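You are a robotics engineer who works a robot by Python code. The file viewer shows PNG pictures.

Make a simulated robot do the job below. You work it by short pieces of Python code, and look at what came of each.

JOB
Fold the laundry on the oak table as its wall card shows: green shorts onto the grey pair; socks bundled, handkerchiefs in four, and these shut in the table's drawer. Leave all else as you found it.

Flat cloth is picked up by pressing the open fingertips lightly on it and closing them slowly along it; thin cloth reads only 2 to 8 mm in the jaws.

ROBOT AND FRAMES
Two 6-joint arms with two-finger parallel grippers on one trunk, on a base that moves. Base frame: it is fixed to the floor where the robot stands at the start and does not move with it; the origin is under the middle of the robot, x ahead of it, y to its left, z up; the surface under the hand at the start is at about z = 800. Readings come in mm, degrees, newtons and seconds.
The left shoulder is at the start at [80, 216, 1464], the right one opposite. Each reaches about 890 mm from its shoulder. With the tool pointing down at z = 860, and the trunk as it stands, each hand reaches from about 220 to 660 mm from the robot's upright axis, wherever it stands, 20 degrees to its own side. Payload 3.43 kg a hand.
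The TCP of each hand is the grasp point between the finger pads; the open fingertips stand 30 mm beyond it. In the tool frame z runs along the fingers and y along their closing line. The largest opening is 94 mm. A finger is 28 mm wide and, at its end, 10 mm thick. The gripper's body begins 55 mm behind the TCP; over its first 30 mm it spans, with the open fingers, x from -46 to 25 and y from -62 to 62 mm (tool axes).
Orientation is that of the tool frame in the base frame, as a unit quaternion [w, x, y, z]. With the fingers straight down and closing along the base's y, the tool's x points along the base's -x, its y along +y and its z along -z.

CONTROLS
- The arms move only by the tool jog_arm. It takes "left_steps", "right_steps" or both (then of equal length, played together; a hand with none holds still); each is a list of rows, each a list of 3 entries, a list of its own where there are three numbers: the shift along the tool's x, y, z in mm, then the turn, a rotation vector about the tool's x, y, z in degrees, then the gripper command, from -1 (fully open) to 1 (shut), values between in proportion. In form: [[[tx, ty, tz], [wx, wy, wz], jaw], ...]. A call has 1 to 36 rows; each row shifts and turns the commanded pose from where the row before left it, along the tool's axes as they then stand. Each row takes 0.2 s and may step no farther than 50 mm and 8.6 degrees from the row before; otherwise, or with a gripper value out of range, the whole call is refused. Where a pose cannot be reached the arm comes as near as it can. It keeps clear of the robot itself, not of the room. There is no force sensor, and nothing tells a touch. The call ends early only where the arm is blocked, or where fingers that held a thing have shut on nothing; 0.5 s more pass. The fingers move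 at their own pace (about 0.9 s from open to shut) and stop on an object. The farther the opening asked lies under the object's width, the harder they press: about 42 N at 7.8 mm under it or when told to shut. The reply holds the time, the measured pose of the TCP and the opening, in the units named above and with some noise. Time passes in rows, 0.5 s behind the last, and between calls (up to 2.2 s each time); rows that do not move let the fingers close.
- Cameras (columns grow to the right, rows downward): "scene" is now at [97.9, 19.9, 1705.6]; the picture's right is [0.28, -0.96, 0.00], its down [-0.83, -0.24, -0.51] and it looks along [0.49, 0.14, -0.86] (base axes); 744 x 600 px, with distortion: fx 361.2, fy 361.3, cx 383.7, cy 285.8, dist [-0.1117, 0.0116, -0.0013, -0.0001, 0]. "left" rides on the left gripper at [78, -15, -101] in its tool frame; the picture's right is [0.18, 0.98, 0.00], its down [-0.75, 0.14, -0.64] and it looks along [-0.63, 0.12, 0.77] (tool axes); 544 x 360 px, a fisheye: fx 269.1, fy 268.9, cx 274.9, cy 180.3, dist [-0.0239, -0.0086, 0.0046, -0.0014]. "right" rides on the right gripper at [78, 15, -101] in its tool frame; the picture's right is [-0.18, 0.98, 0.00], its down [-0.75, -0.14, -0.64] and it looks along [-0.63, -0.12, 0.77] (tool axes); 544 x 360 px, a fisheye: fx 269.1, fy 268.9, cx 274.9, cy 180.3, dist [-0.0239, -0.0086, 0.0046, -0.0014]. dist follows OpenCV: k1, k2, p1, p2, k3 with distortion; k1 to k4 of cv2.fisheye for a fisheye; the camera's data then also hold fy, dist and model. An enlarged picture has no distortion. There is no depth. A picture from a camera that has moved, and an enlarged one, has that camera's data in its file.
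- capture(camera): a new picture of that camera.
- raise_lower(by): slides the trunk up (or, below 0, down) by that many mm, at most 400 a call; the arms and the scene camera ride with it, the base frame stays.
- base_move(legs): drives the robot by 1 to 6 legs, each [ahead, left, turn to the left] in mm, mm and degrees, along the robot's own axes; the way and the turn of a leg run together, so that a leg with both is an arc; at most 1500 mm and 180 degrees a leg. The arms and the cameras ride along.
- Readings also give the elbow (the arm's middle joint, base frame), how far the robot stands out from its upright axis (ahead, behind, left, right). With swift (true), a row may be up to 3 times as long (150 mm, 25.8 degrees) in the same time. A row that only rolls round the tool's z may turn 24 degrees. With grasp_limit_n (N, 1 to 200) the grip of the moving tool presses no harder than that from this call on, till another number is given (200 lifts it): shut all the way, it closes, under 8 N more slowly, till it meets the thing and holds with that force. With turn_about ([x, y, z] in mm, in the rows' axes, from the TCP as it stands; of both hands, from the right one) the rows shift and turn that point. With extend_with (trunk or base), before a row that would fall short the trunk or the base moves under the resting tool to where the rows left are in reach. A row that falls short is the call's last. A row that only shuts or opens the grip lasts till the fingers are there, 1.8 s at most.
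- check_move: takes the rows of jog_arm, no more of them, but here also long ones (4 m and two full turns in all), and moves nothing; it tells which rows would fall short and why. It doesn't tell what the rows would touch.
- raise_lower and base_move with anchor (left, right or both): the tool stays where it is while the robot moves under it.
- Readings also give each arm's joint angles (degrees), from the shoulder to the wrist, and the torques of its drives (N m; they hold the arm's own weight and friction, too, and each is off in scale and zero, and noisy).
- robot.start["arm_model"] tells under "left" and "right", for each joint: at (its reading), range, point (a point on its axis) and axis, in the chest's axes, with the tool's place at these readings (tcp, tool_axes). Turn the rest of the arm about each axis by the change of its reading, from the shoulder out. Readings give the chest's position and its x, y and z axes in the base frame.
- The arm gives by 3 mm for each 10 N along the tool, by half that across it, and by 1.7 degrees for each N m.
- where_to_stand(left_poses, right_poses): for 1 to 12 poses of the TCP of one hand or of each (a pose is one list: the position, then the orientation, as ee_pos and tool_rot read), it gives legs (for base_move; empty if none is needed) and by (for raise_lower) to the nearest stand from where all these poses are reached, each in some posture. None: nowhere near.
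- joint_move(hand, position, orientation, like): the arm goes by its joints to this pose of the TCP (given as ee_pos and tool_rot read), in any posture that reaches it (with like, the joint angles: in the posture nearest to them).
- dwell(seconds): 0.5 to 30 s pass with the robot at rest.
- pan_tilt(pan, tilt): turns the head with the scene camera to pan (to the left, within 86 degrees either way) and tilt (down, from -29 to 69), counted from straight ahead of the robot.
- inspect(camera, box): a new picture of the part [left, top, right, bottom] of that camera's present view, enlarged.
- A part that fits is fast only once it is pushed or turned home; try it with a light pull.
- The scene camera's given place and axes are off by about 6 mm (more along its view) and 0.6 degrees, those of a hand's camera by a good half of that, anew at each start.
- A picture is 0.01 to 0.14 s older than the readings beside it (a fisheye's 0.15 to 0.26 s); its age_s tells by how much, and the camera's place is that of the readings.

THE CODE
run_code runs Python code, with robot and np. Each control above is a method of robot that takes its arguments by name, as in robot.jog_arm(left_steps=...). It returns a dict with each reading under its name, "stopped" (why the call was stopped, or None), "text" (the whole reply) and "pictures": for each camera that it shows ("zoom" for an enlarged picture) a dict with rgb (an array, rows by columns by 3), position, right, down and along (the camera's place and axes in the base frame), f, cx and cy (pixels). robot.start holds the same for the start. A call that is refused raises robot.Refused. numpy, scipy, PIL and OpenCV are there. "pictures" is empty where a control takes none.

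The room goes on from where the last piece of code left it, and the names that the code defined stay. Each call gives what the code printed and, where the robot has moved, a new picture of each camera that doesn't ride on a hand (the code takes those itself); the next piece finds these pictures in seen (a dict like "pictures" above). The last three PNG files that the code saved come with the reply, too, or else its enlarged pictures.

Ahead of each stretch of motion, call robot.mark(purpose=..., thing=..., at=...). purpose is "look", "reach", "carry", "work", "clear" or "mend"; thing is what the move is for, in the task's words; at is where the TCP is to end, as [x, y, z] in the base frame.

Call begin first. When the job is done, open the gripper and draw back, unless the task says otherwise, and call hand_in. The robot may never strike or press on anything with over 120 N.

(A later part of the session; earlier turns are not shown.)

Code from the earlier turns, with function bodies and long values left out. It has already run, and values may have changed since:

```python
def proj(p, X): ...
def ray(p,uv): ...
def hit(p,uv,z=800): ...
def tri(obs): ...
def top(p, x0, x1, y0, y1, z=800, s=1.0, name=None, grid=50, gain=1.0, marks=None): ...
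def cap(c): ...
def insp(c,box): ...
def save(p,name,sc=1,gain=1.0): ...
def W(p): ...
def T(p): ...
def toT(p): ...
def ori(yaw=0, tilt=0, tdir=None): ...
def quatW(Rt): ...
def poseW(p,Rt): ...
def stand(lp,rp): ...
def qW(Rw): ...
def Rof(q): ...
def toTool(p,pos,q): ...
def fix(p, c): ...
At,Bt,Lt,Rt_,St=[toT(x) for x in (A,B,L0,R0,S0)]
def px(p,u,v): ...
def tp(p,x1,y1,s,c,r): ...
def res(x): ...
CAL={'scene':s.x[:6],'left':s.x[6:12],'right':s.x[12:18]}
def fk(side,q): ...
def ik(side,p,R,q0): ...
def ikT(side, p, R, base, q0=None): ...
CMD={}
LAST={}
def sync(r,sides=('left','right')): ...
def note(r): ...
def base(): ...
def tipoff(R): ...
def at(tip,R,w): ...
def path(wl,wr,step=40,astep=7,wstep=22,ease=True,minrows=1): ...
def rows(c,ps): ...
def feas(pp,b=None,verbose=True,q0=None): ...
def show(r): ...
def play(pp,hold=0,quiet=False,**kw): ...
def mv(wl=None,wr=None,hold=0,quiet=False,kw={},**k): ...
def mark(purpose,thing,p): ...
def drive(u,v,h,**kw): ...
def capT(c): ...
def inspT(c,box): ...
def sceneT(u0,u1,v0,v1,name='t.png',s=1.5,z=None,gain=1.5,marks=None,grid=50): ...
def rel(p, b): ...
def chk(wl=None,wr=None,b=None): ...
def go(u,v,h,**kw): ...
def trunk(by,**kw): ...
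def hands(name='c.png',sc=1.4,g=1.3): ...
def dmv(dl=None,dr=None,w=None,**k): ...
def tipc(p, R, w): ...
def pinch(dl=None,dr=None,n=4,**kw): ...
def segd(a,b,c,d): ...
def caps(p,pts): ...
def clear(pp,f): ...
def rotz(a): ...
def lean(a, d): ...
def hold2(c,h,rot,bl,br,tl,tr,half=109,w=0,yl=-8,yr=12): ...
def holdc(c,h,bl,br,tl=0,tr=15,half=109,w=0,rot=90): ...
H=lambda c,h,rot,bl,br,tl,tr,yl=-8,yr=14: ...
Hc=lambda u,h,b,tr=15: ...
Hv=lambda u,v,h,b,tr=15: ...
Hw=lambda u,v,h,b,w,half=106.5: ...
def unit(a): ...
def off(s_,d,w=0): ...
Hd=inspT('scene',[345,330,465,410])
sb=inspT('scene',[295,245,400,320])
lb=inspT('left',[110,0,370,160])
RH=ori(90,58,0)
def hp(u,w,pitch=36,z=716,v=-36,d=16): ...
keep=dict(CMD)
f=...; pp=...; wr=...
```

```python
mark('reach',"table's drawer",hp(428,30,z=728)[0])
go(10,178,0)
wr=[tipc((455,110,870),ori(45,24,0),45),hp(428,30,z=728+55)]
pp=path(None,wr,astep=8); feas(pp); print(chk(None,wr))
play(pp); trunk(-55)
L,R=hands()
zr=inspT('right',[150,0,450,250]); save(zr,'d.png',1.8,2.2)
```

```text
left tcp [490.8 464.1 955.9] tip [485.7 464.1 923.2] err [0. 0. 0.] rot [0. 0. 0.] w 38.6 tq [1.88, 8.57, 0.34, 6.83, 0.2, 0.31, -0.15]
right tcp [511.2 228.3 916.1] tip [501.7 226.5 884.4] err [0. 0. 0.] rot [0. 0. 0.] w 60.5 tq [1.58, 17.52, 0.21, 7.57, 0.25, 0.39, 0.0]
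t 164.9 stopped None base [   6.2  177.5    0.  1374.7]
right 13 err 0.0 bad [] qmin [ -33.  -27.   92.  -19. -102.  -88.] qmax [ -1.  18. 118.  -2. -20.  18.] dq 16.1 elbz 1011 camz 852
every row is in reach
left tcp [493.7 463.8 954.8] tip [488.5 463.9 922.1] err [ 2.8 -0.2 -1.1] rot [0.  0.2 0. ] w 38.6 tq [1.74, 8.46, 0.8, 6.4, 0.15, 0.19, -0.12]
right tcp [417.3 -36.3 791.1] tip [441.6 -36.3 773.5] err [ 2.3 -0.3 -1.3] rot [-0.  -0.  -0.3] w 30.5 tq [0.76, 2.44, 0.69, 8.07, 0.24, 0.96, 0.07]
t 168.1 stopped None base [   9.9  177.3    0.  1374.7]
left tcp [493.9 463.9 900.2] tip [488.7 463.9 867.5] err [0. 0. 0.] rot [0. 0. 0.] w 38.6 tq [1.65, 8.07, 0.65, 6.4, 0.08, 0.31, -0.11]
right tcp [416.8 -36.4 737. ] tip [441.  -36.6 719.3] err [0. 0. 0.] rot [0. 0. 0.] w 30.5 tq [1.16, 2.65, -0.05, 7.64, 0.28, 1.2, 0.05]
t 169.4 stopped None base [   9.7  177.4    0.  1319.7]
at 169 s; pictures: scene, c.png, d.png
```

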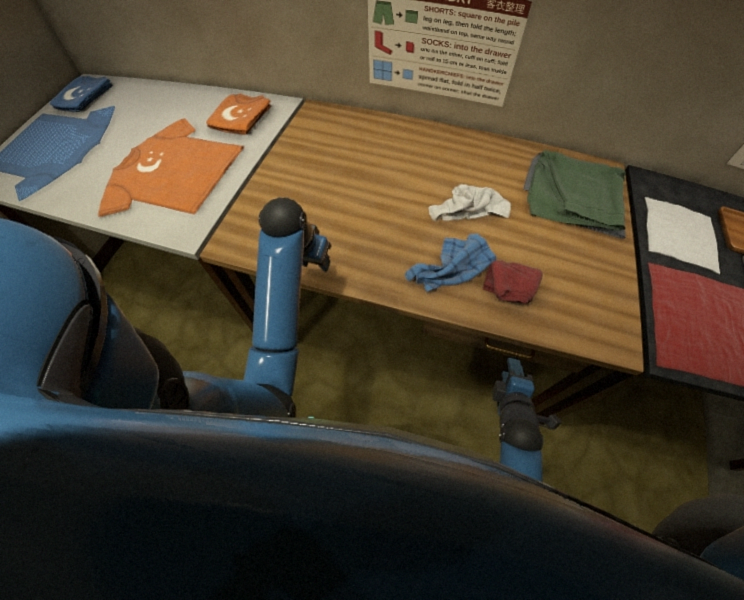

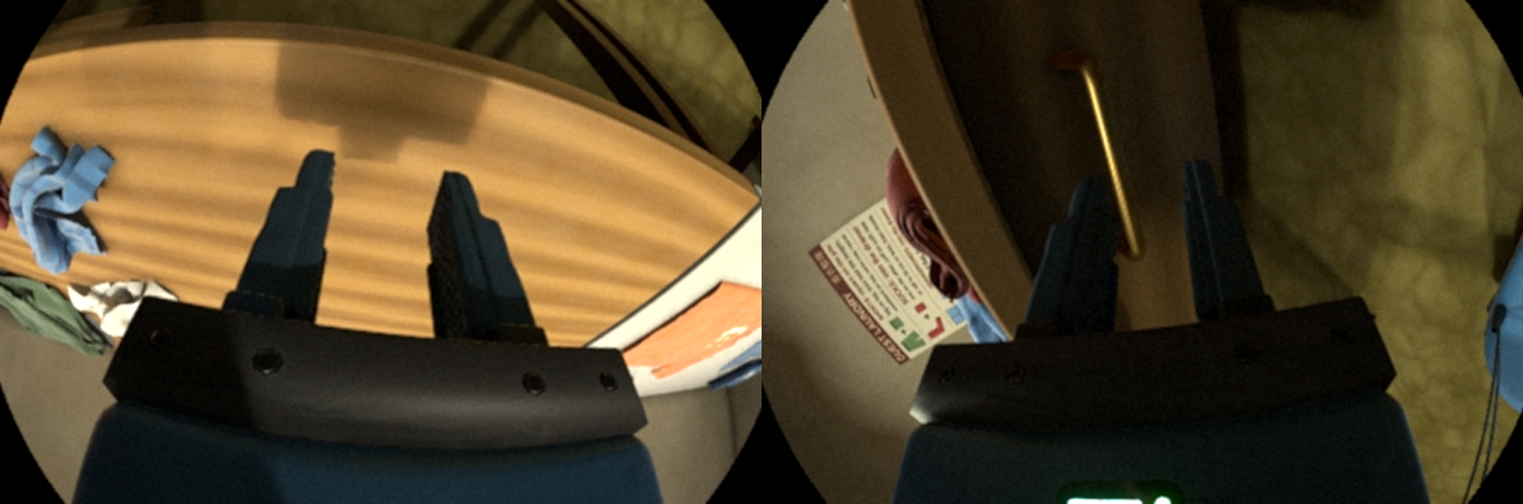

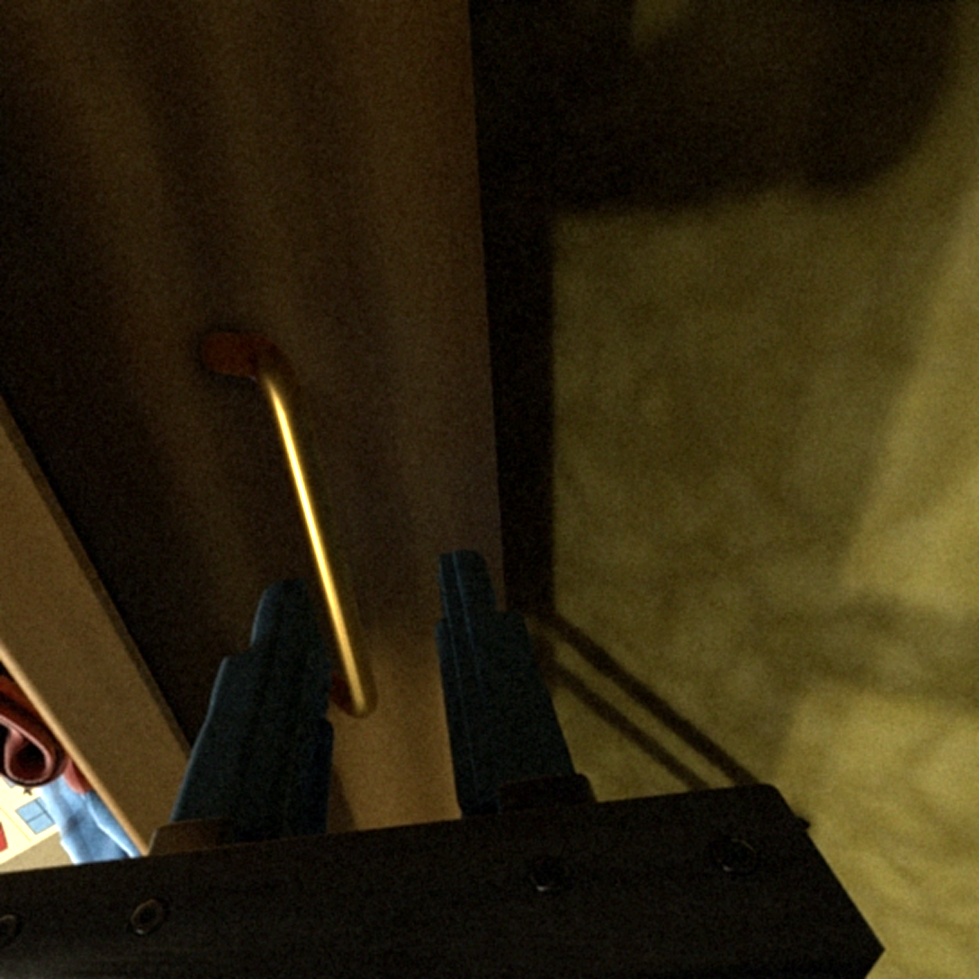

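```python
print(tri([(zr,np.array((268,358))/1.8),(Hd,np.array((685,453))/1.4)]))
print(tri([(zr,np.array((362,705))/1.8),(Hd,np.array((323,358))/1.4)]))
def hitu(p,uv,u):
    d=ray(p,uv); o=np.asarray(p['position']); return o+d*((u-o[0])/d[:,:1])
def hitv(p,uv,v):
    d=ray(p,uv); o=np.asarray(p['position']); return o+d*((v-o[1])/d[:,1:2])
for u in (476,480,484): print(u,hitu(zr,np.array([(290,430),(322,540),(352,650)])/1.8,u).round(1))
for z in (712,716,720): print('foot',z,hit(zr,np.array([(213,352)])/1.8,z).round(1))
print('edge',hitu(zr,np.array([(75,540),(85,780)])/1.8,477).round(1))
for u in (505,512): print('front bottom',hitu(zr,np.array([(470,0),(500,520)])/1.8,u).round(1))
zs=inspT('scene',[400,240,570,400]); save(zs,'t.png',1.5,2.2)
```

```text
(array([484.11518884, -89.63739623, 711.41597907]), [array([1.1, 2.5]), array([2.5, 0.1])])
(array([481.26300061,  22.97224273, 712.24070675]), [array([0.3, 0.4]), array([ 0.7, -0.4])])
476 [[476.  -75.2 714.7]
 [476.  -44.4 713.8]
 [476.   -5.1 713.3]]
480 [[480.  -74.2 712.8]
 [480.  -42.5 711.8]
 [480.   -2.2 711.3]]
484 [[484.  -73.1 710.9]
 [484.  -40.7 709.9]
 [484.    0.8 709.4]]
foot 712 [[518.2 -91.2 712. ]]
foot 716 [[507.9 -92.5 716. ]]
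foot 720 [[497.5 -93.8 720. ]]
edge [[477.  -69.7 773.8]
 [477.  -10.5 801.2]]
front bottom [[ 505.  -151.6  616.6]
 [ 505.    -4.7  617. ]]
front bottom [[ 5.120e+02 -1.530e+02  6.100e+02]
 [ 5.120e+02 -4.000e-01  6.104e+02]]
at 169 s; pictures: t.png
```

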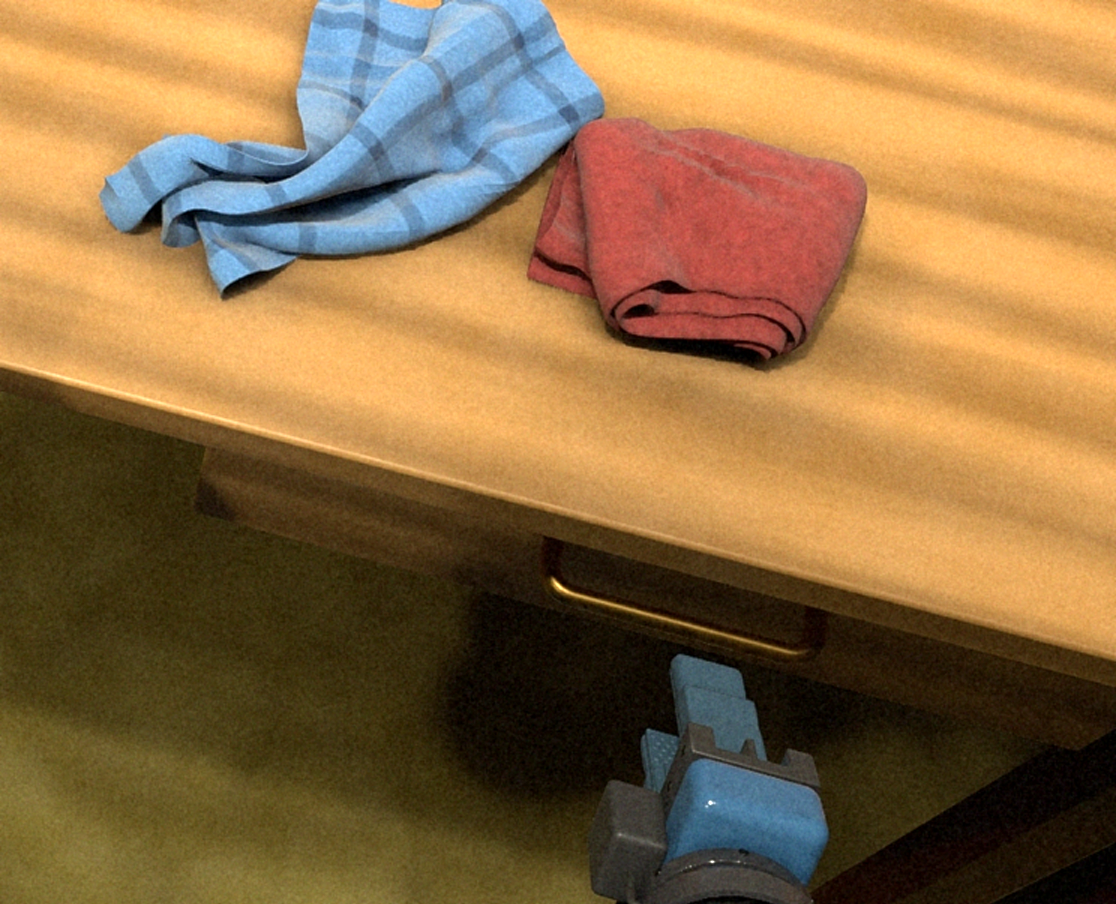

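```python
hq=lambda u,w,pitch=36,z=711.5: hp(u,w,pitch,z=z,v=-37,d=14)
mark('reach',"table's drawer",hq(482,30)[0])
mv(None,[hq(456,30,z=722),hq(482,30)],step=14,quiet=True)
r=mv(None,[hq(482,0)],wstep=40,ease=False,hold=1)
mark('work',"table's drawer, pull open",hq(215,0,70)[0])
r=mv(None,[hq(420,0)],step=16)
L,R=hands()
```

```text
left tcp [494.  463.7 899.8] tip [488.8 463.8 867.1] err [ 0.2 -0.1 -0.4] rot [0.  0.1 0. ] w 38.6 tq [1.37, 8.31, 0.44, 6.76, 0.14, 0.25, -0.1]
right tcp [470.5 -37.1 719.3] tip [494.7 -37.1 701.7] err [-0.2 -0.1 -0.4] rot [-0.1  0.1  0.2] w 9.7 tq [0.82, 5.71, 0.3, 8.55, 0.58, 1.17, 0.02]
t 172.6 stopped None base [   9.9  177.3    0.  1319.7]
left tcp [494.6 463.4 899.5] tip [489.4 463.5 866.8] err [ 0.7 -0.5 -0.7] rot [0.1 0.1 0. ] w 38.6 tq [1.79, 8.25, 0.57, 6.64, 0.16, 0.12, -0.13]
right tcp [413.5 -37.  719.2] tip [437.7 -37.  701.6] err [ 4.8  0.  -0.5] rot [-0.1 -0.3  0.3] w 9.7 tq [1.22, -2.14, 0.14, 6.17, 0.42, 0.36, 0.21]
t 174.0 stopped None base [  10.7  176.7    0.  1319.7]
at 174 s; pictures: scene, c.png
```

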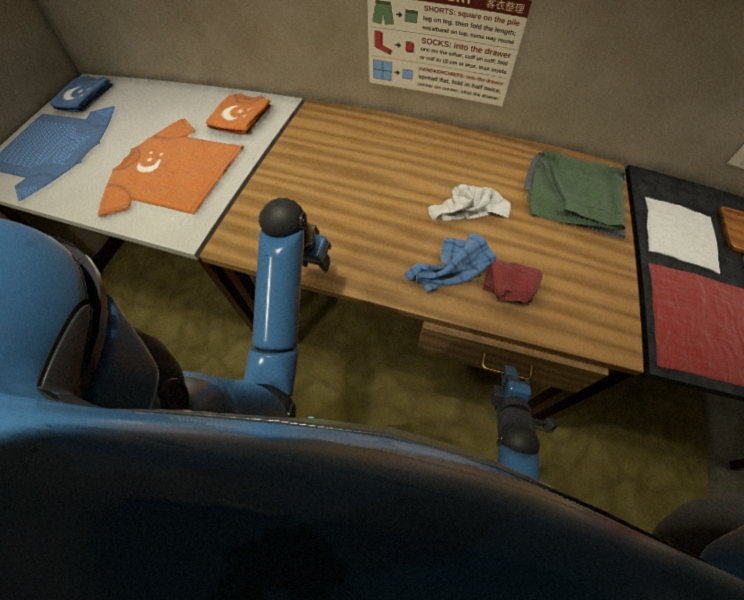

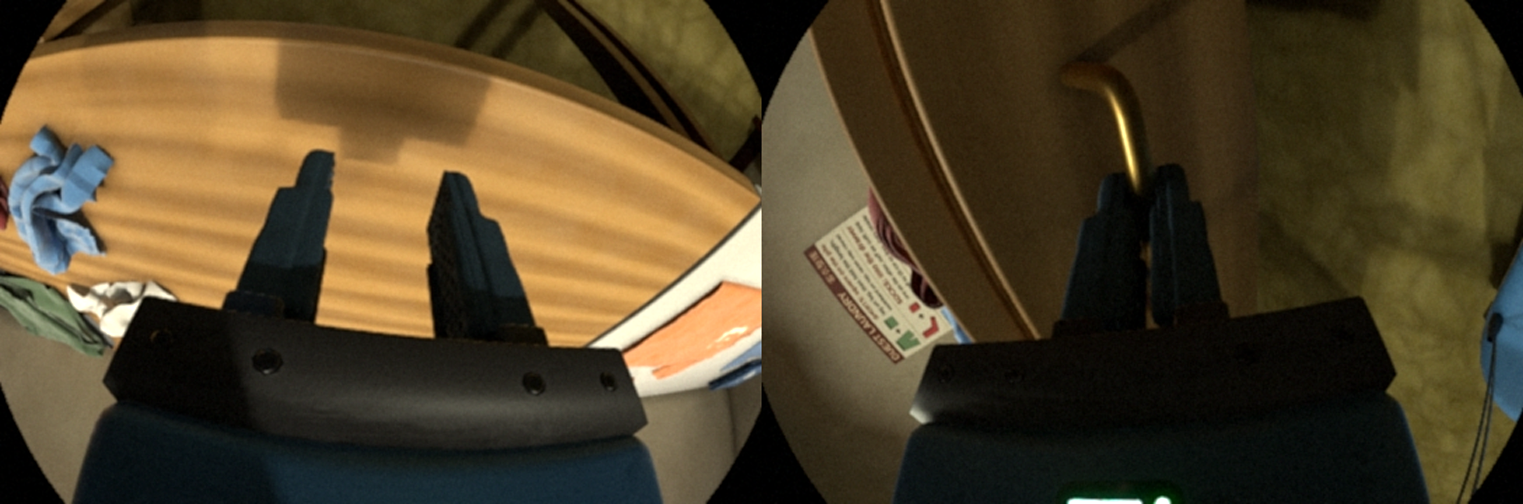

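```python
r=mv(None,[hq(340,0,50),hq(285,0,59)],step=24)
zs=inspT('scene',[380,300,640,440]); save(zs,'t.png',1.5,2.5)
```

```text
left tcp [494.8 464.3 899.1] tip [489.6 464.3 866.4] err [ 0.9  0.4 -1.1] rot [0.  0.1 0. ] w 38.6 tq [1.52, 8.07, 0.56, 6.72, 0.14, 0.26, -0.12]
right tcp [283.  -36.7 725. ] tip [298.4 -36.7 699.3] err [5.2 0.3 1.5] rot [-0.1 -1.2  0.4] w 9.7 tq [1.46, -9.57, -0.05, 3.92, -0.06, -1.41, -0.01]
t 175.8 stopped None base [  11.   178.     0.  1319.7]
at 176 s; pictures: scene, t.png
```

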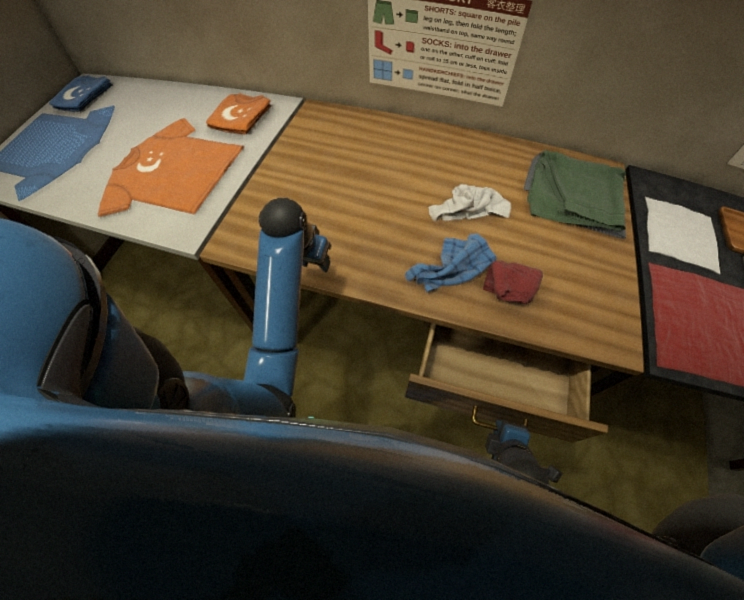

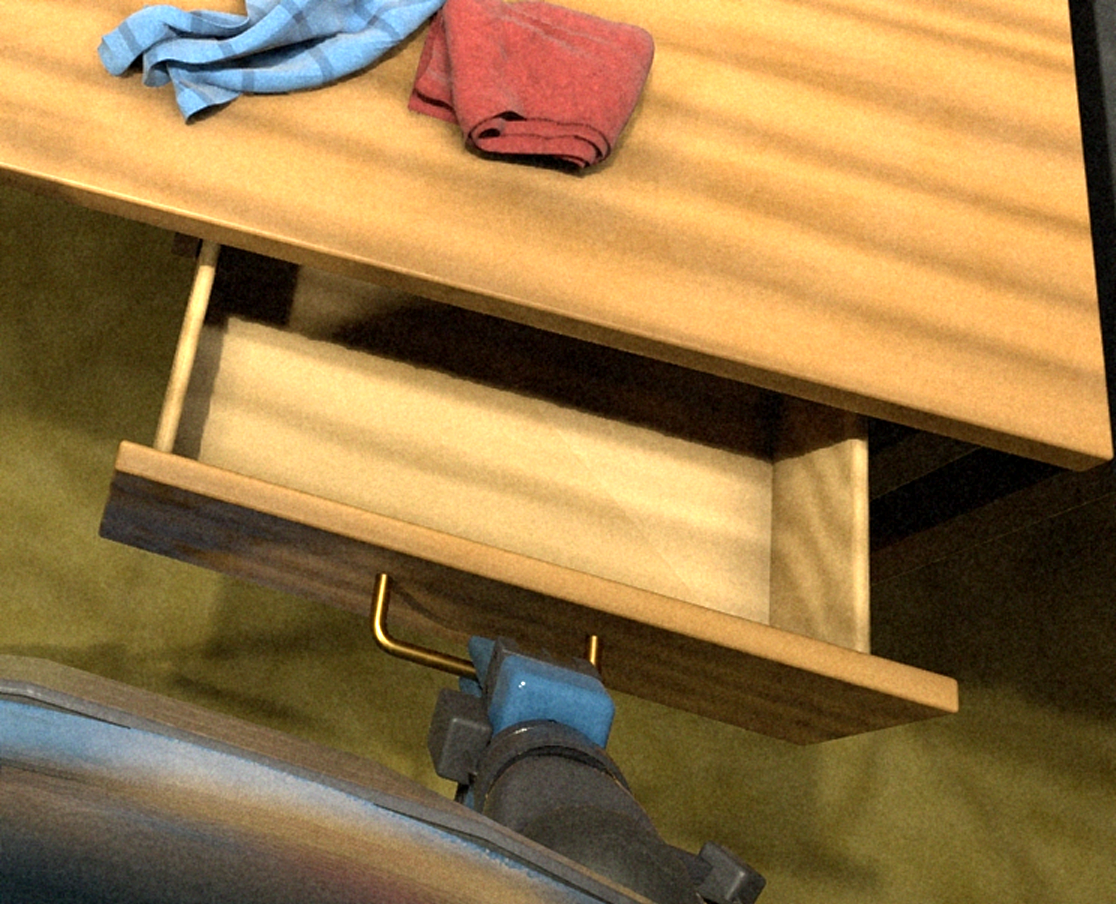

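```python
print(CMD)
p=capT('scene'); save(p,'s.png',1.5)
```

```text
{'left': [array([493.87596178, 463.87919158, 900.2       ]), array([[-9.61358668e-01, -5.74897164e-04,  2.75298350e-01],
       [-4.60749675e-06,  9.99997853e-01,  2.07217542e-03],
       [-2.75298950e-01,  1.99083536e-03, -9.61356606e-01]]), np.float64(40.0)], 'right': [array([277.78946695, -37.        , 723.50034221]), array([[-2.98372438e-16, -8.57167301e-01,  5.15038075e-01],
       [-1.00000000e+00,  3.67761377e-16,  5.55111512e-17],
       [-1.66533454e-16, -5.15038075e-01, -8.57167301e-01]]), np.float64(0.0)]}
at 176 s; pictures: s.png
```

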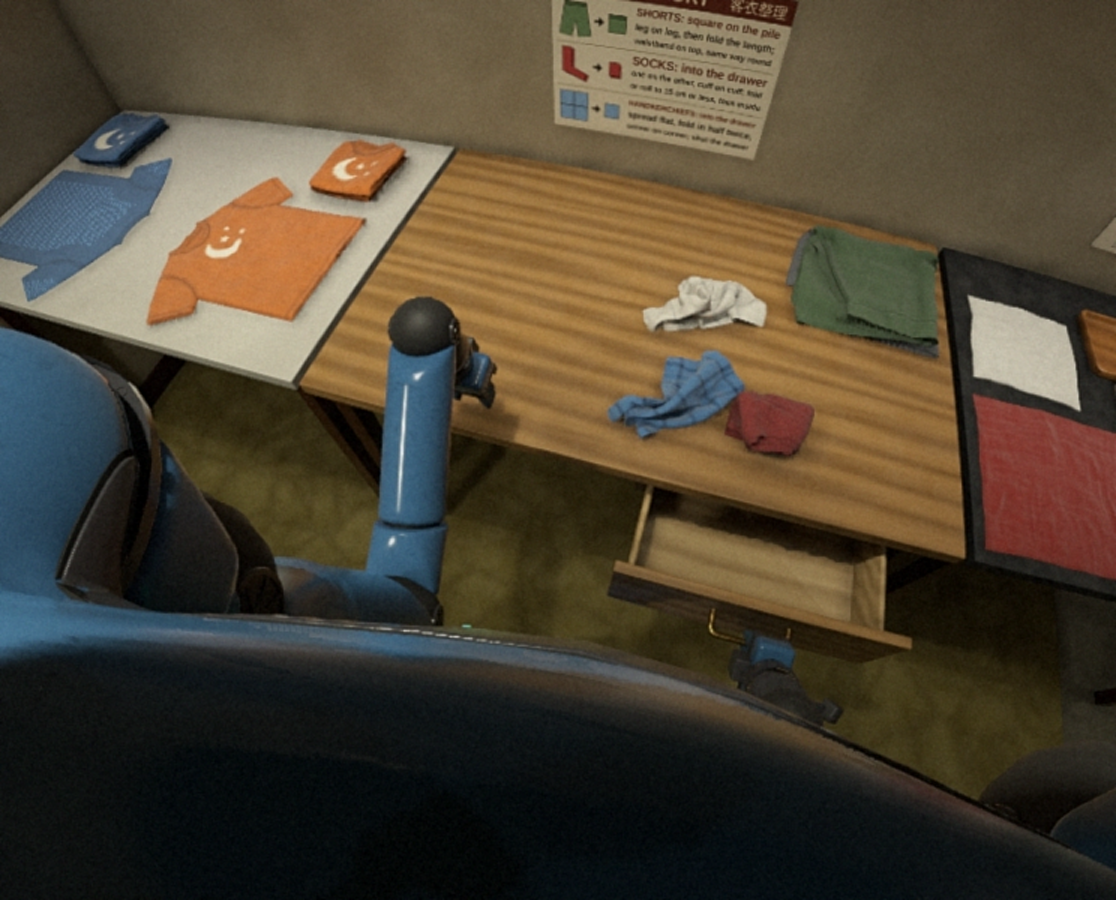

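```python
D=inspT('scene',[390,300,630,480]); save(D,'d.png',1.5,1.6); print(D['rgb'].shape)
for u,pi in ((250,64),(215,70)):
    print(chk(None,[hq(u,0,pi)]))
pp=path(None,[hq(215,0,70)],step=15); f=feas(pp)
print(LAST.keys())
```

```text
(603, 744, 3)
every row is in reach
every row is in reach
right 6 err 0.0 bad [] qmin [ -1. -48. 116.  -0. -53. -89.] qmax [ -1. -42. 120.  -0. -44. -89.] dq 2.1 elbz 1027 camz 811
dict_keys(['stopped', 'text', 'clock', 'left_ee_pos', 'left_tool_rot', 'left_gripper_width', 'left_joint angles', 'left_joint torques', 'left_elbow', 'right_ee_pos', 'right_tool_rot', 'right_gripper_width', 'right_joint angles', 'right_joint torques', 'right_elbow', "right joints allow a turn about the tool's z of", 'trunk travel left (down, up)', 'robot x, y, heading', 'stands out', 'chest position', 'chest axes', 'head pan, tilt'])
at 176 s; pictures: scene, d.png
```

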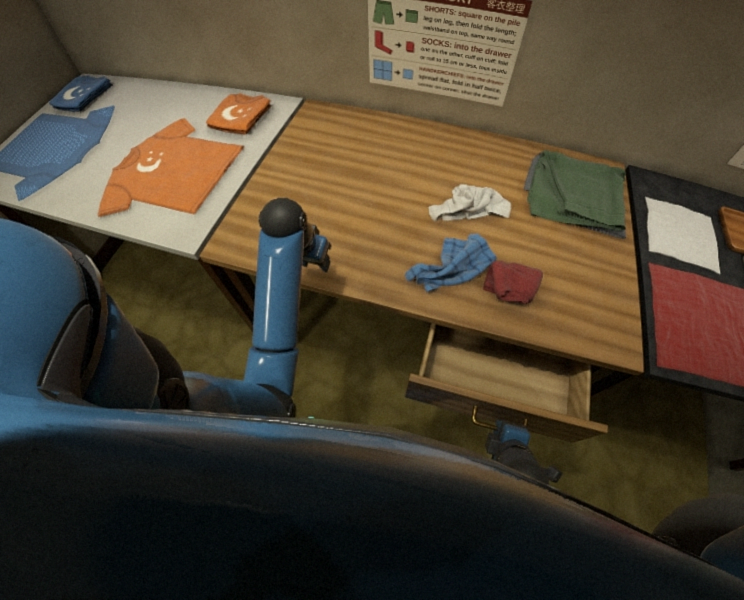

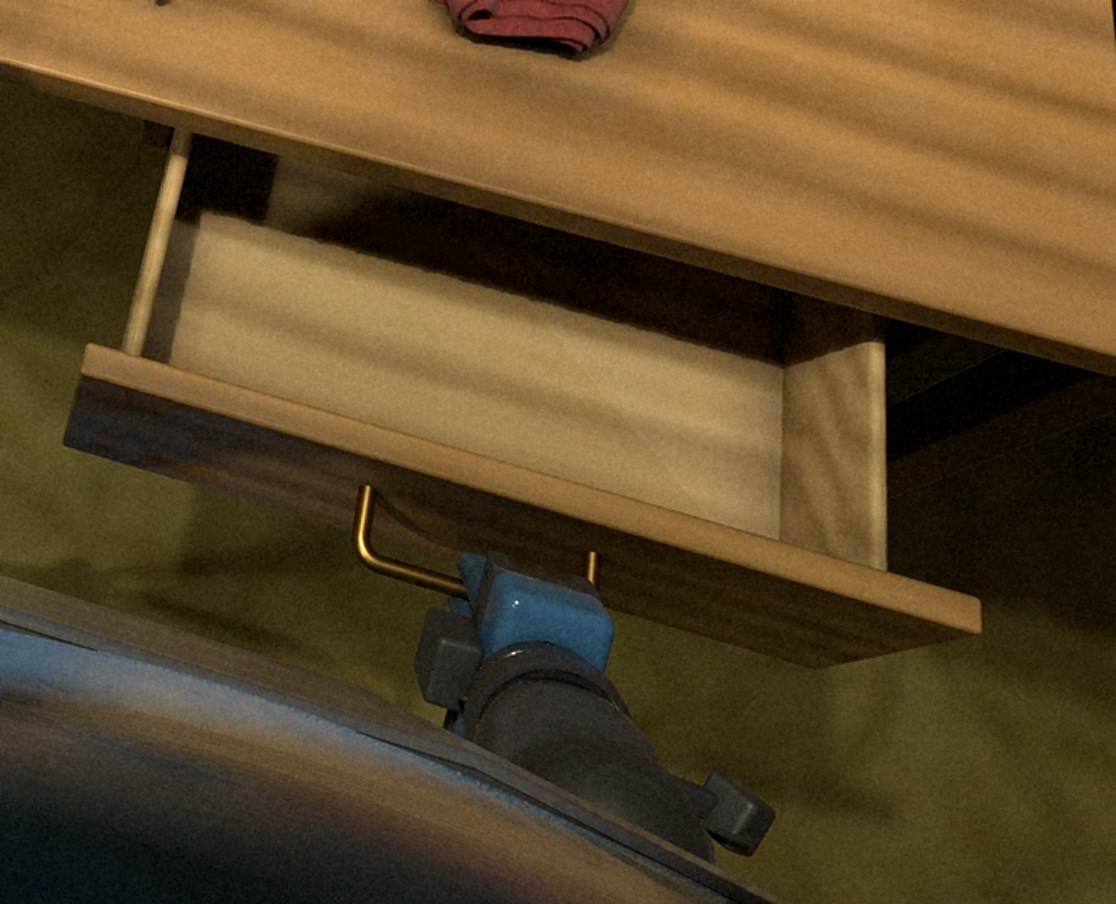

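```python
s=1.5
for n,px in (('TL',(83,374)),('TR',(980,632)),('BL',(64,443)),('BR',(820,667)),('stemL',(366,488)),('stemR',(594,553))):
    print(n,np.round(hitu(D,np.array([px])/s,326),1))
for z in (750,760,770):
    print(z,[np.round(hit(D,np.array([px])/s,z)[0],0) for px in ((88,345),(980,600),(138,355),(187,135),(872,565),(870,345))])
for z in (600,615,630,650):
    print(z,[np.round(hit(D,np.array([px])/s,z)[0],0) for px in ((778,535),(781,370),(793,295))])
print(D['position'])
```

```text
TL [[326.  192.2 776.5]]
TR [[ 326.  -247.8  784.1]]
BL [[326.  193.  619.6]]
BR [[ 326.  -249.1  625.6]]
stemL [[326.   30.9 718.6]]
stemR [[326.  -88.4 723.3]]
750 [array([349., 194., 750.]), array([ 351., -268.,  750.]), array([352., 166., 750.]), array([486., 169., 750.]), array([ 353., -215.,  750.]), array([ 470., -215.,  750.])]
760 [array([346., 193., 760.]), array([ 348., -262.,  760.]), array([349., 167., 760.]), array([481., 169., 760.]), array([ 350., -210.,  760.]), array([ 466., -210.,  760.])]
770 [array([343., 193., 770.]), array([ 345., -256.,  770.]), array([346., 167., 770.]), array([477., 169., 770.]), array([ 347., -205.,  770.]), array([ 461., -205.,  770.])]
600 [array([ 401., -236.,  600.]), array([ 505., -235.,  600.]), array([ 558., -241.,  600.])]
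615 [array([ 396., -229.,  615.]), array([ 499., -228.,  615.]), array([ 551., -234.,  615.])]
630 [array([ 391., -222.,  630.]), array([ 492., -221.,  630.]), array([ 544., -228.,  630.])]
650 [array([ 385., -214.,  650.]), array([ 484., -213.,  650.]), array([ 535., -219.,  650.])]
[ 104.56835652  191.17936991 1563.89099287]
at 176 s; pictures: none, as the robot has not moved
```

```python
mark('work',"the table's drawer: pull open",hq(215,0,70)[0])
r=mv(None,[hq(245,0,65)],step=13)
```

```text
left tcp [494.7 464.3 899.2] tip [489.5 464.4 866.5] err [ 0.8  0.4 -1. ] rot [0.  0.1 0. ] w 38.6 tq [1.65, 8.34, 0.88, 6.95, 0.16, 0.21, -0.17]
right tcp [244.2 -36.5 726.2] tip [256.9 -36.5 699. ] err [5.1 0.5 2. ] rot [-0.  -1.2  0.5] w 9.7 tq [1.92, -9.03, 0.06, 3.82, -0.66, -1.49, 0.19]
t 177.2 stopped None base [  10.9  178.     0.  1319.7]
at 177 s; pictures: scene
```

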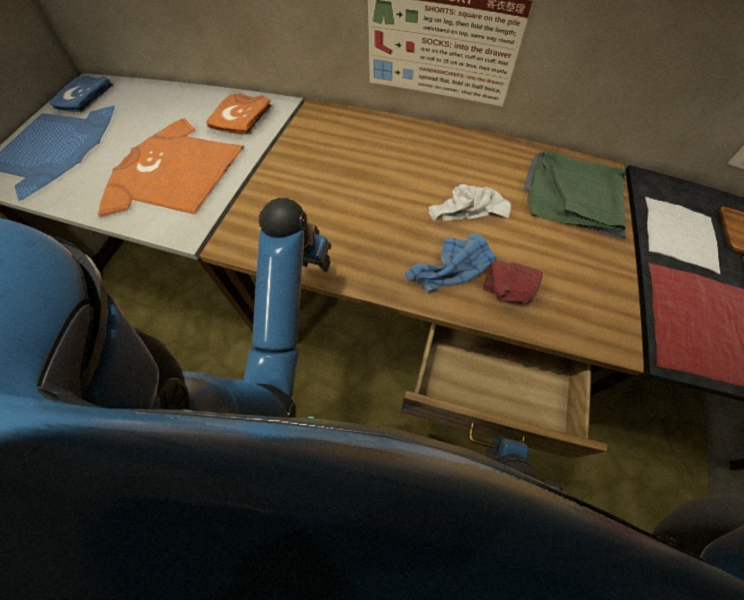

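```python
r=mv(None,[hq(215,0,70)],step=10)
D=inspT('scene',[380,300,630,490]); save(D,'d.png',1.5,2.0)
```

```text
left tcp [494.6 464.4 899.1] tip [489.4 464.5 866.4] err [ 0.7  0.5 -1.1] rot [0.  0.1 0. ] w 38.6 tq [1.72, 8.44, 0.36, 6.51, 0.18, 0.2, -0.15]
right tcp [215.1 -36.5 727. ] tip [225.3 -36.5 698.8] err [4.8 0.5 2.3] rot [-0.2 -1.6  0.4] w 9.7 tq [1.42, -10.55, -0.04, 2.6, 0.15, -2.0, 0.09]
t 178.3 stopped None base [  10.8  178.2    0.  1319.7]
at 178 s; pictures: scene, d.png
```

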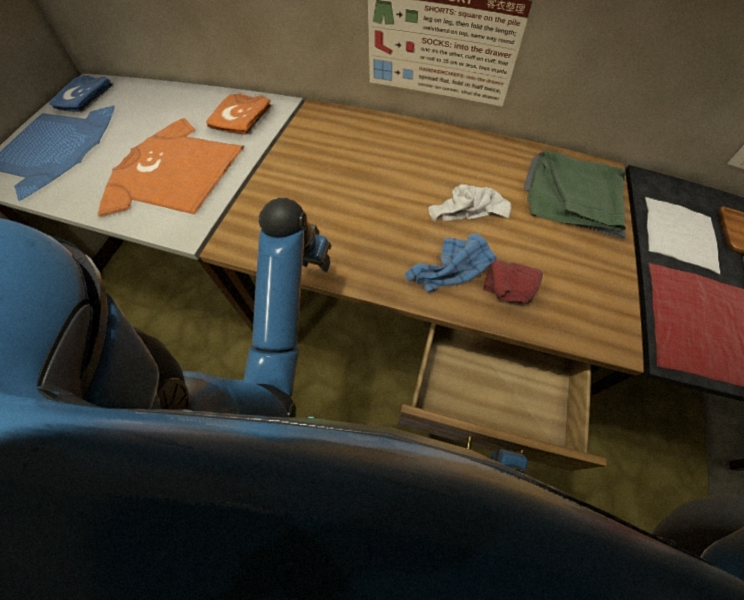

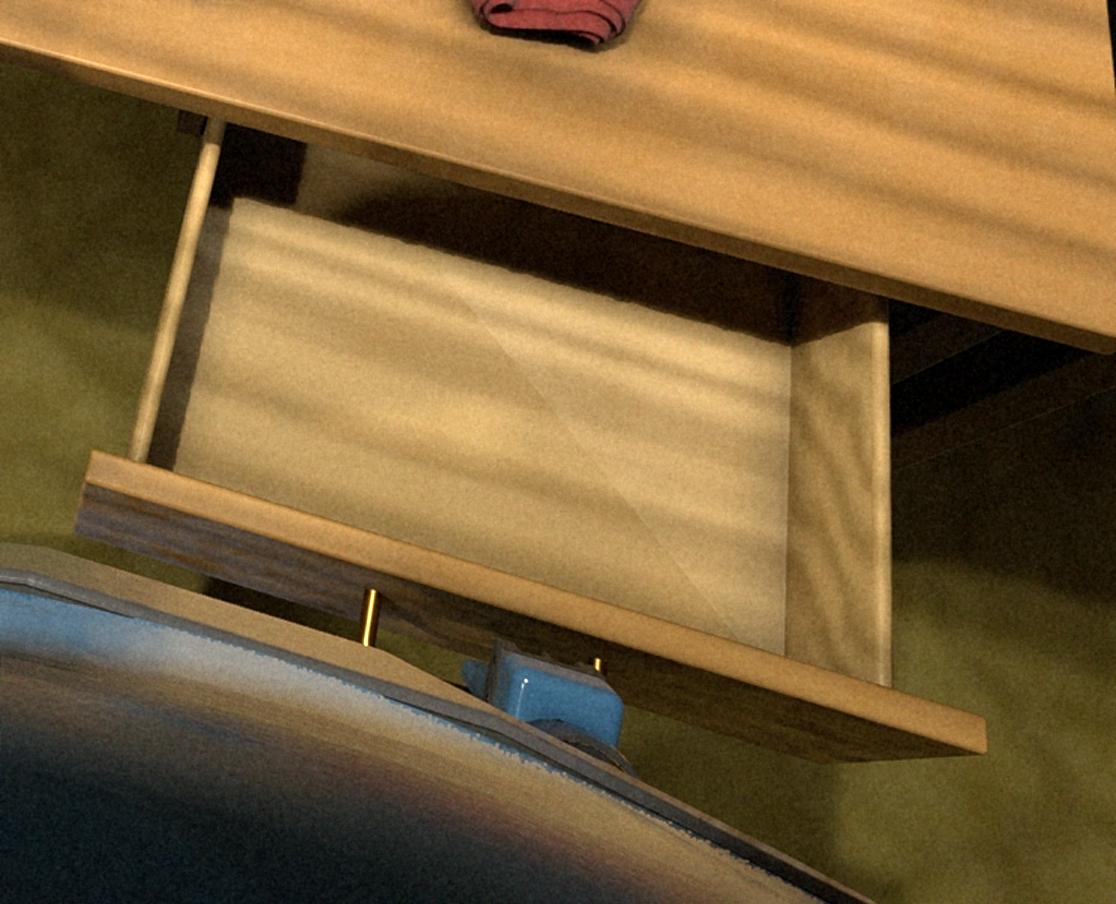

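```python
a=hq(218,26,70)
b=[a[0]-a[1][:,2]*55,a[1],26]
Rk=ori(90,0)
wr=[a,b,tipc((260,-30,850),ori(90,15,0),45),tipc((470,-10,900),ori(90,8,0),80),tipc((612,2,885),Rk,94)]
pp=path(None,wr,step=[10,25,40,48,45]); f=feas(pp)
print(np.round([p[0]+p[1][:,2]*30 for p in pp['right']]))
pp2={'left':[CMD['left']]*len(pp['right']),'right':pp['right']}; clear(pp2,feas(pp2,verbose=False))
```

```text
right 17 err 17.0 bad [7, 10, 11, 12, 13, 14, 15] qmin [  -5.  -53.   83.   -1. -115.  -89.] qmax [ -1.  31. 147.  -0. -53. -86.] dq 12.4 elbz 956 camz 820
[[223. -37. 696.]
 [223. -37. 697.]
 [215. -37. 713.]
 [205. -37. 740.]
 [208. -37. 768.]
 [223. -35. 804.]
 [245. -32. 836.]
 [269. -29. 856.]
 [303. -26. 870.]
 [344. -21. 883.]
 [390. -17. 892.]
 [436. -13. 898.]
 [477.  -9. 900.]
 [516.  -6. 899.]
 [555.  -3. 896.]
 [593.   0. 889.]
 [612.   2. 885.]]
clearance [315, 315, 315, 315, 315, 315, 315, 315, 315, 315, 315, 315, 315, 315, 315, 315, 315] (0, 0)
at 178 s; pictures: none, as the robot has not moved
```

```python
wr=[a,b,tipc((265,-30,830),ori(90,25,0),45),tipc((470,-10,865),ori(90,18,0),80),tipc((600,2,875),ori(90,6,0),94)]
pp=path(None,wr,step=[10,25,40,48,45]); f=feas(pp)
print(np.round([p[0]+p[1][:,2]*30 for p in pp['right']]))
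print(np.round(f['right'][0]))
```

```text
right 16 err 0.0 bad [] qmin [  -6.  -54.   91.   -3. -110.  -89.] qmax [ -1.  24. 144.  -0. -53. -84.] dq 10.6 elbz 956 camz 820
[[223. -37. 696.]
 [223. -37. 697.]
 [215. -37. 713.]
 [205. -37. 740.]
 [211. -36. 769.]
 [233. -34. 803.]
 [262. -30. 829.]
 [293. -27. 840.]
 [333. -23. 848.]
 [378. -19. 855.]
 [424. -14. 860.]
 [467. -10. 865.]
 [506.  -7. 868.]
 [544.  -3. 872.]
 [581.   0. 874.]
 [600.   2. 875.]]
[[  -1.  -47.  120.   -0.  -53.  -89.]
 [  -1.  -47.  120.   -0.  -53.  -89.]
 [  -1.  -50.  124.   -0.  -54.  -89.]
 [  -1.  -53.  129.   -0.  -57.  -89.]
 [  -2.  -54.  135.   -1.  -59.  -88.]
 [  -4.  -52.  140.   -2.  -65.  -85.]
 [  -6.  -48.  143.   -3.  -70.  -84.]
 [  -6.  -41.  144.   -2.  -79.  -84.]
 [  -5.  -31.  142.   -2.  -88.  -85.]
 [  -5.  -21.  137.   -2.  -95.  -85.]
 [  -5.  -12.  131.   -2. -100.  -85.]
 [  -5.   -4.  125.   -2. -103.  -85.]
 [  -5.    5.  117.   -1. -107.  -86.]
 [  -5.   13.  107.   -1. -109.  -86.]
 [  -5.   21.   97.   -1. -110.  -86.]
 [  -5.   24.   91.   -1. -110.  -86.]]
at 178 s; pictures: none, as the robot has not moved
```

```python
mark('clear',"the table's drawer handle",b[0])
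play({'right':pp['right'][:2]},hold=1,quiet=True)
mark('reach',"sock bundle",(618,2,835))
r=play({'right':pp['right'][2:]})
R1=capT('right'); save(R1,'c.png',2,1.4)
Z=sceneT(500,760,-120,160,s=3,z=815,gain=1.8)
```

```text
left tcp [493.7 463.9 899.8] tip [488.5 464.  867.1] err [-0.2  0.  -0.4] rot [0.  0.1 0. ] w 38.6 tq [1.53, 9.07, 0.84, 6.86, 0.16, 0.17, -0.21]
right tcp [596.2   3.1 905.4] tip [599.3   3.1 875.6] err [-0.7  1.1  0.6] rot [-0.1  0.1  0.2] w 91.5 tq [1.24, 18.85, 0.38, 7.09, 0.24, 0.35, 0.06]
t 182.7 stopped None base [   9.9  177.4    0.  1319.7]
at 183 s; pictures: scene, c.png, t.png
```

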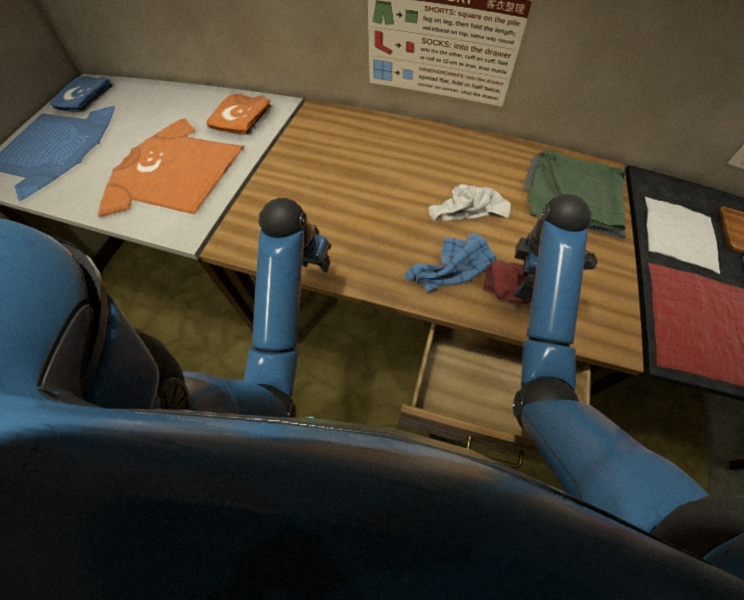

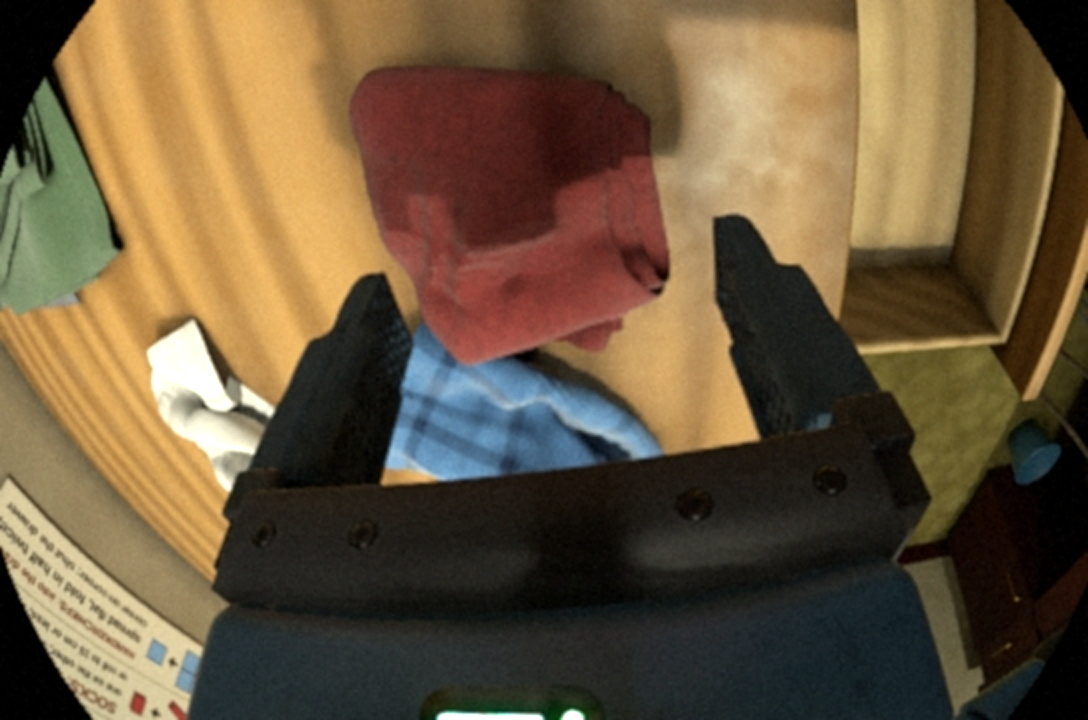

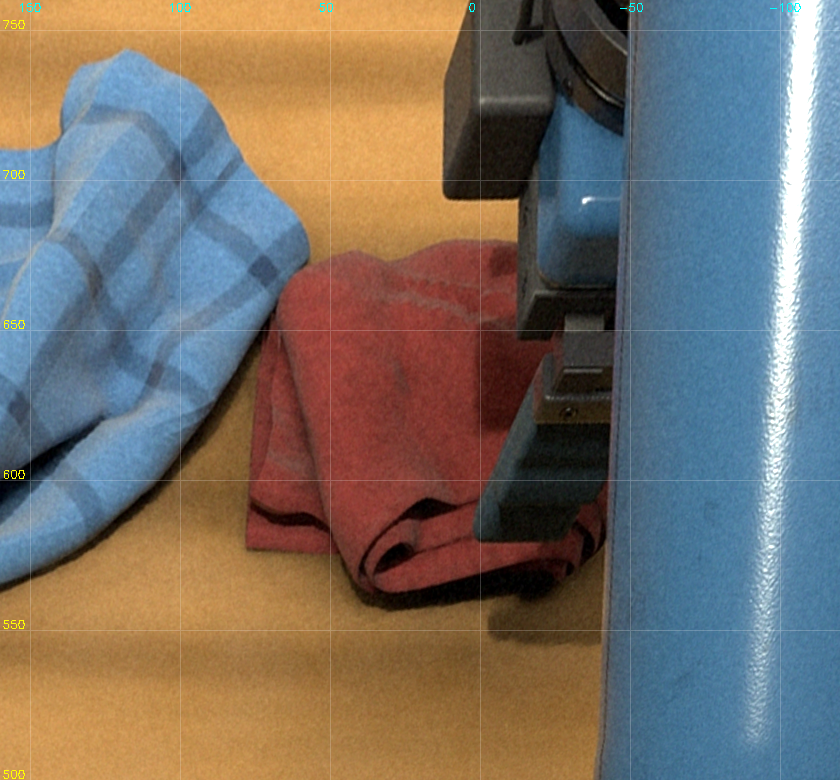

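```python
for z in (630,640,650,660):
    print(z,[np.round(hit(R1,np.array([px])/2,z)[0],0) for px in ((950,265),(855,268),(972,120),(976,30))])
for z in (750,760,770):
    print(z,[np.round(hit(R1,np.array([px])/2,z)[0],0) for px in ((1003,338),(860,347),(1056,150),(1026,396))])
print(np.round(hit(R1,np.array([[857,100],[845,300]])/2,800)))
top(R1,520,720,-100,110,z=815,s=4,name='t.png',gain=1.6,marks=[(573,5),(665,5)]);
```

```text
630 [array([287., 160., 630.]), array([391., 160., 630.]), array([289.,  21., 630.]), array([289., -56., 630.])]
640 [array([295., 153., 640.]), array([396., 154., 640.]), array([296.,  19., 640.]), array([296., -56., 640.])]
650 [array([303., 147., 650.]), array([401., 147., 650.]), array([304.,  16., 650.]), array([304., -57., 650.])]
660 [array([310., 141., 660.]), array([406., 141., 660.]), array([311.,  14., 660.]), array([311., -57., 660.])]
750 [array([306., 147., 750.]), array([435., 145., 750.]), array([301.,   1., 750.]), array([245., 213., 750.])]
760 [array([317., 138., 760.]), array([441., 136., 760.]), array([312.,  -2., 760.]), array([258., 202., 760.])]
770 [array([327., 130., 770.]), array([446., 128., 770.]), array([323.,  -5., 770.]), array([271., 191., 770.])]
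[[479. -27. 800.]
 [476.  71. 800.]]
at 183 s; pictures: t.png
```

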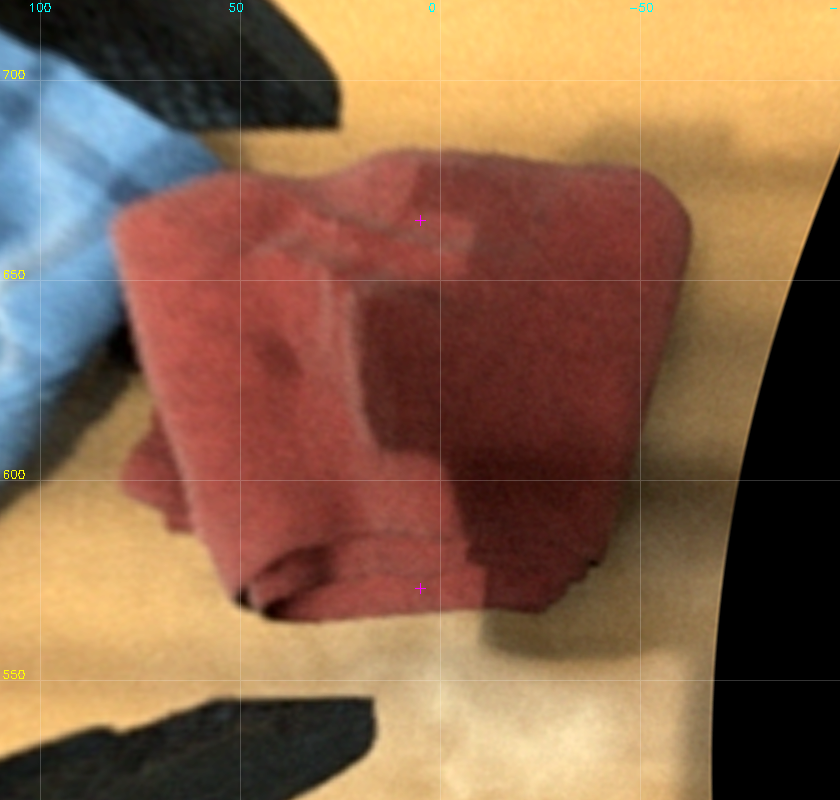

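```python
r=mv(None,[tipc((620,6,840),Rk,94),tipc((621,6,803.5),Rk,94)],step=[25,14])
R1=capT('right'); save(R1,'c.png',2,1.4)
```

```text
left tcp [493.2 464.  900.2] tip [488.  464.1 867.5] err [-0.7  0.2  0. ] rot [0. 0. 0.] w 38.6 tq [1.74, 7.99, 0.72, 6.45, 0.1, 0.28, -0.15]
right tcp [620.1   6.9 834.8] tip [620.1   6.9 804.8] err [-0.9  0.9  1.3] rot [-0.  -0.2  0.2] w 91.5 tq [1.34, 18.36, 0.25, 6.31, 0.38, 0.21, 0.06]
t 184.3 stopped None base [   9.   177.5    0.  1319.8]
at 185 s; pictures: scene, c.png
```

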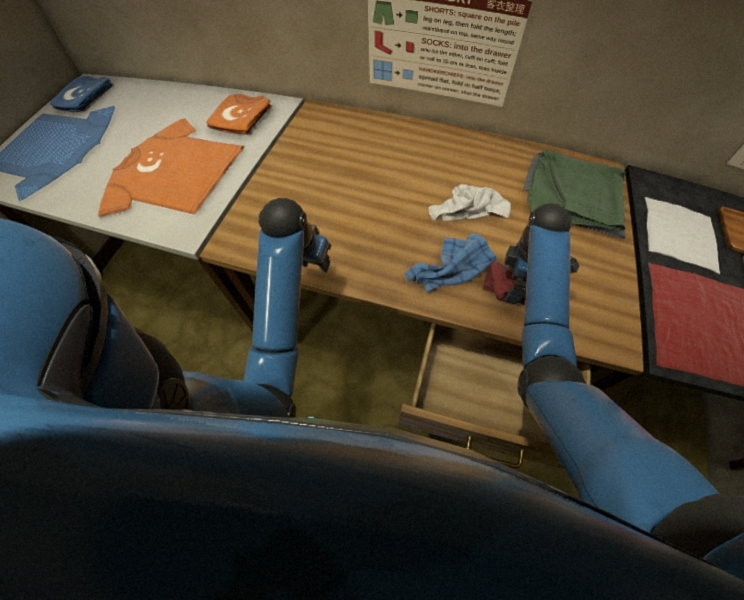

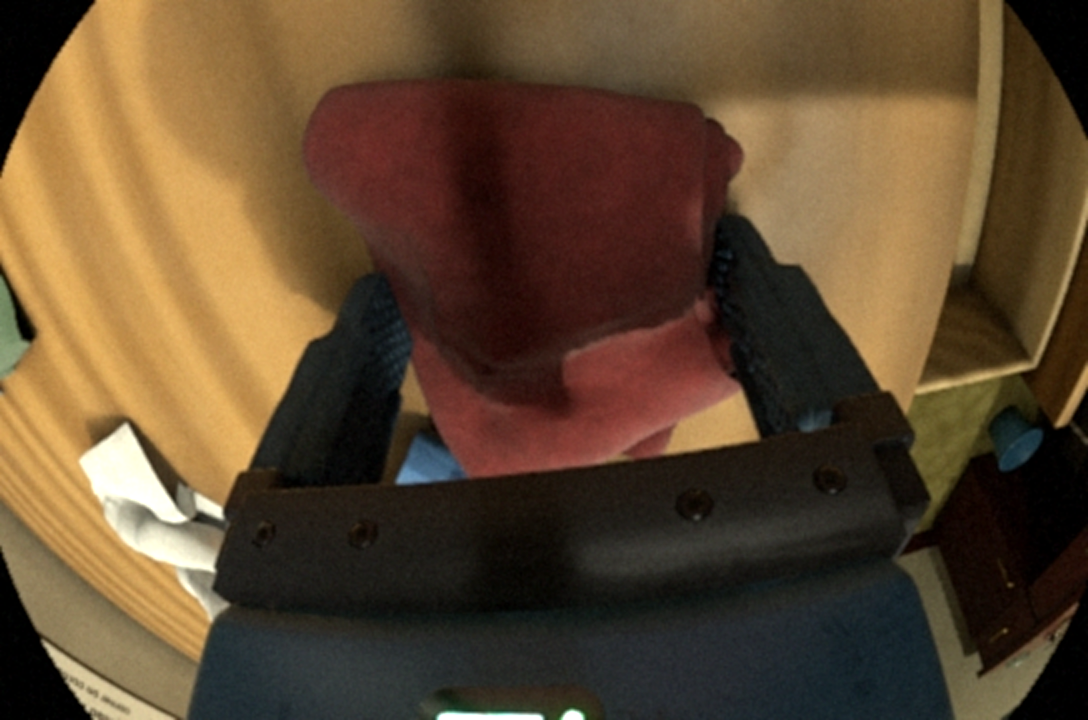

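```python
c=CMD['right']
pp={'right':[[c[0]+[0,0,-2.0*min(1,(i+1)/2)],c[1],94*(1-(i+1)/8)] for i in range(8)]}
r=play(pp,hold=1)
R1=capT('right'); save(R1,'c.png',2,1.4)
Z=sceneT(500,760,-120,160,s=3,z=815,gain=1.8)
```

```text
left tcp [493.2 464.1 900.1] tip [488.  464.2 867.4] err [-0.7  0.3 -0.1] rot [0. 0. 0.] w 38.6 tq [1.68, 8.4, 0.19, 6.79, 0.12, 0.23, -0.14]
right tcp [621.    7.2 834.1] tip [621.    7.2 804.1] err [0.  1.2 2.6] rot [-0.3  0.   0.1] w 20.0 tq [0.83, 17.19, 0.48, 5.17, 0.33, 0.33, 0.03]
t 188.8 stopped None base [   9.1  177.6    0.  1319.7]
at 191 s; pictures: scene, c.png, t.png
```

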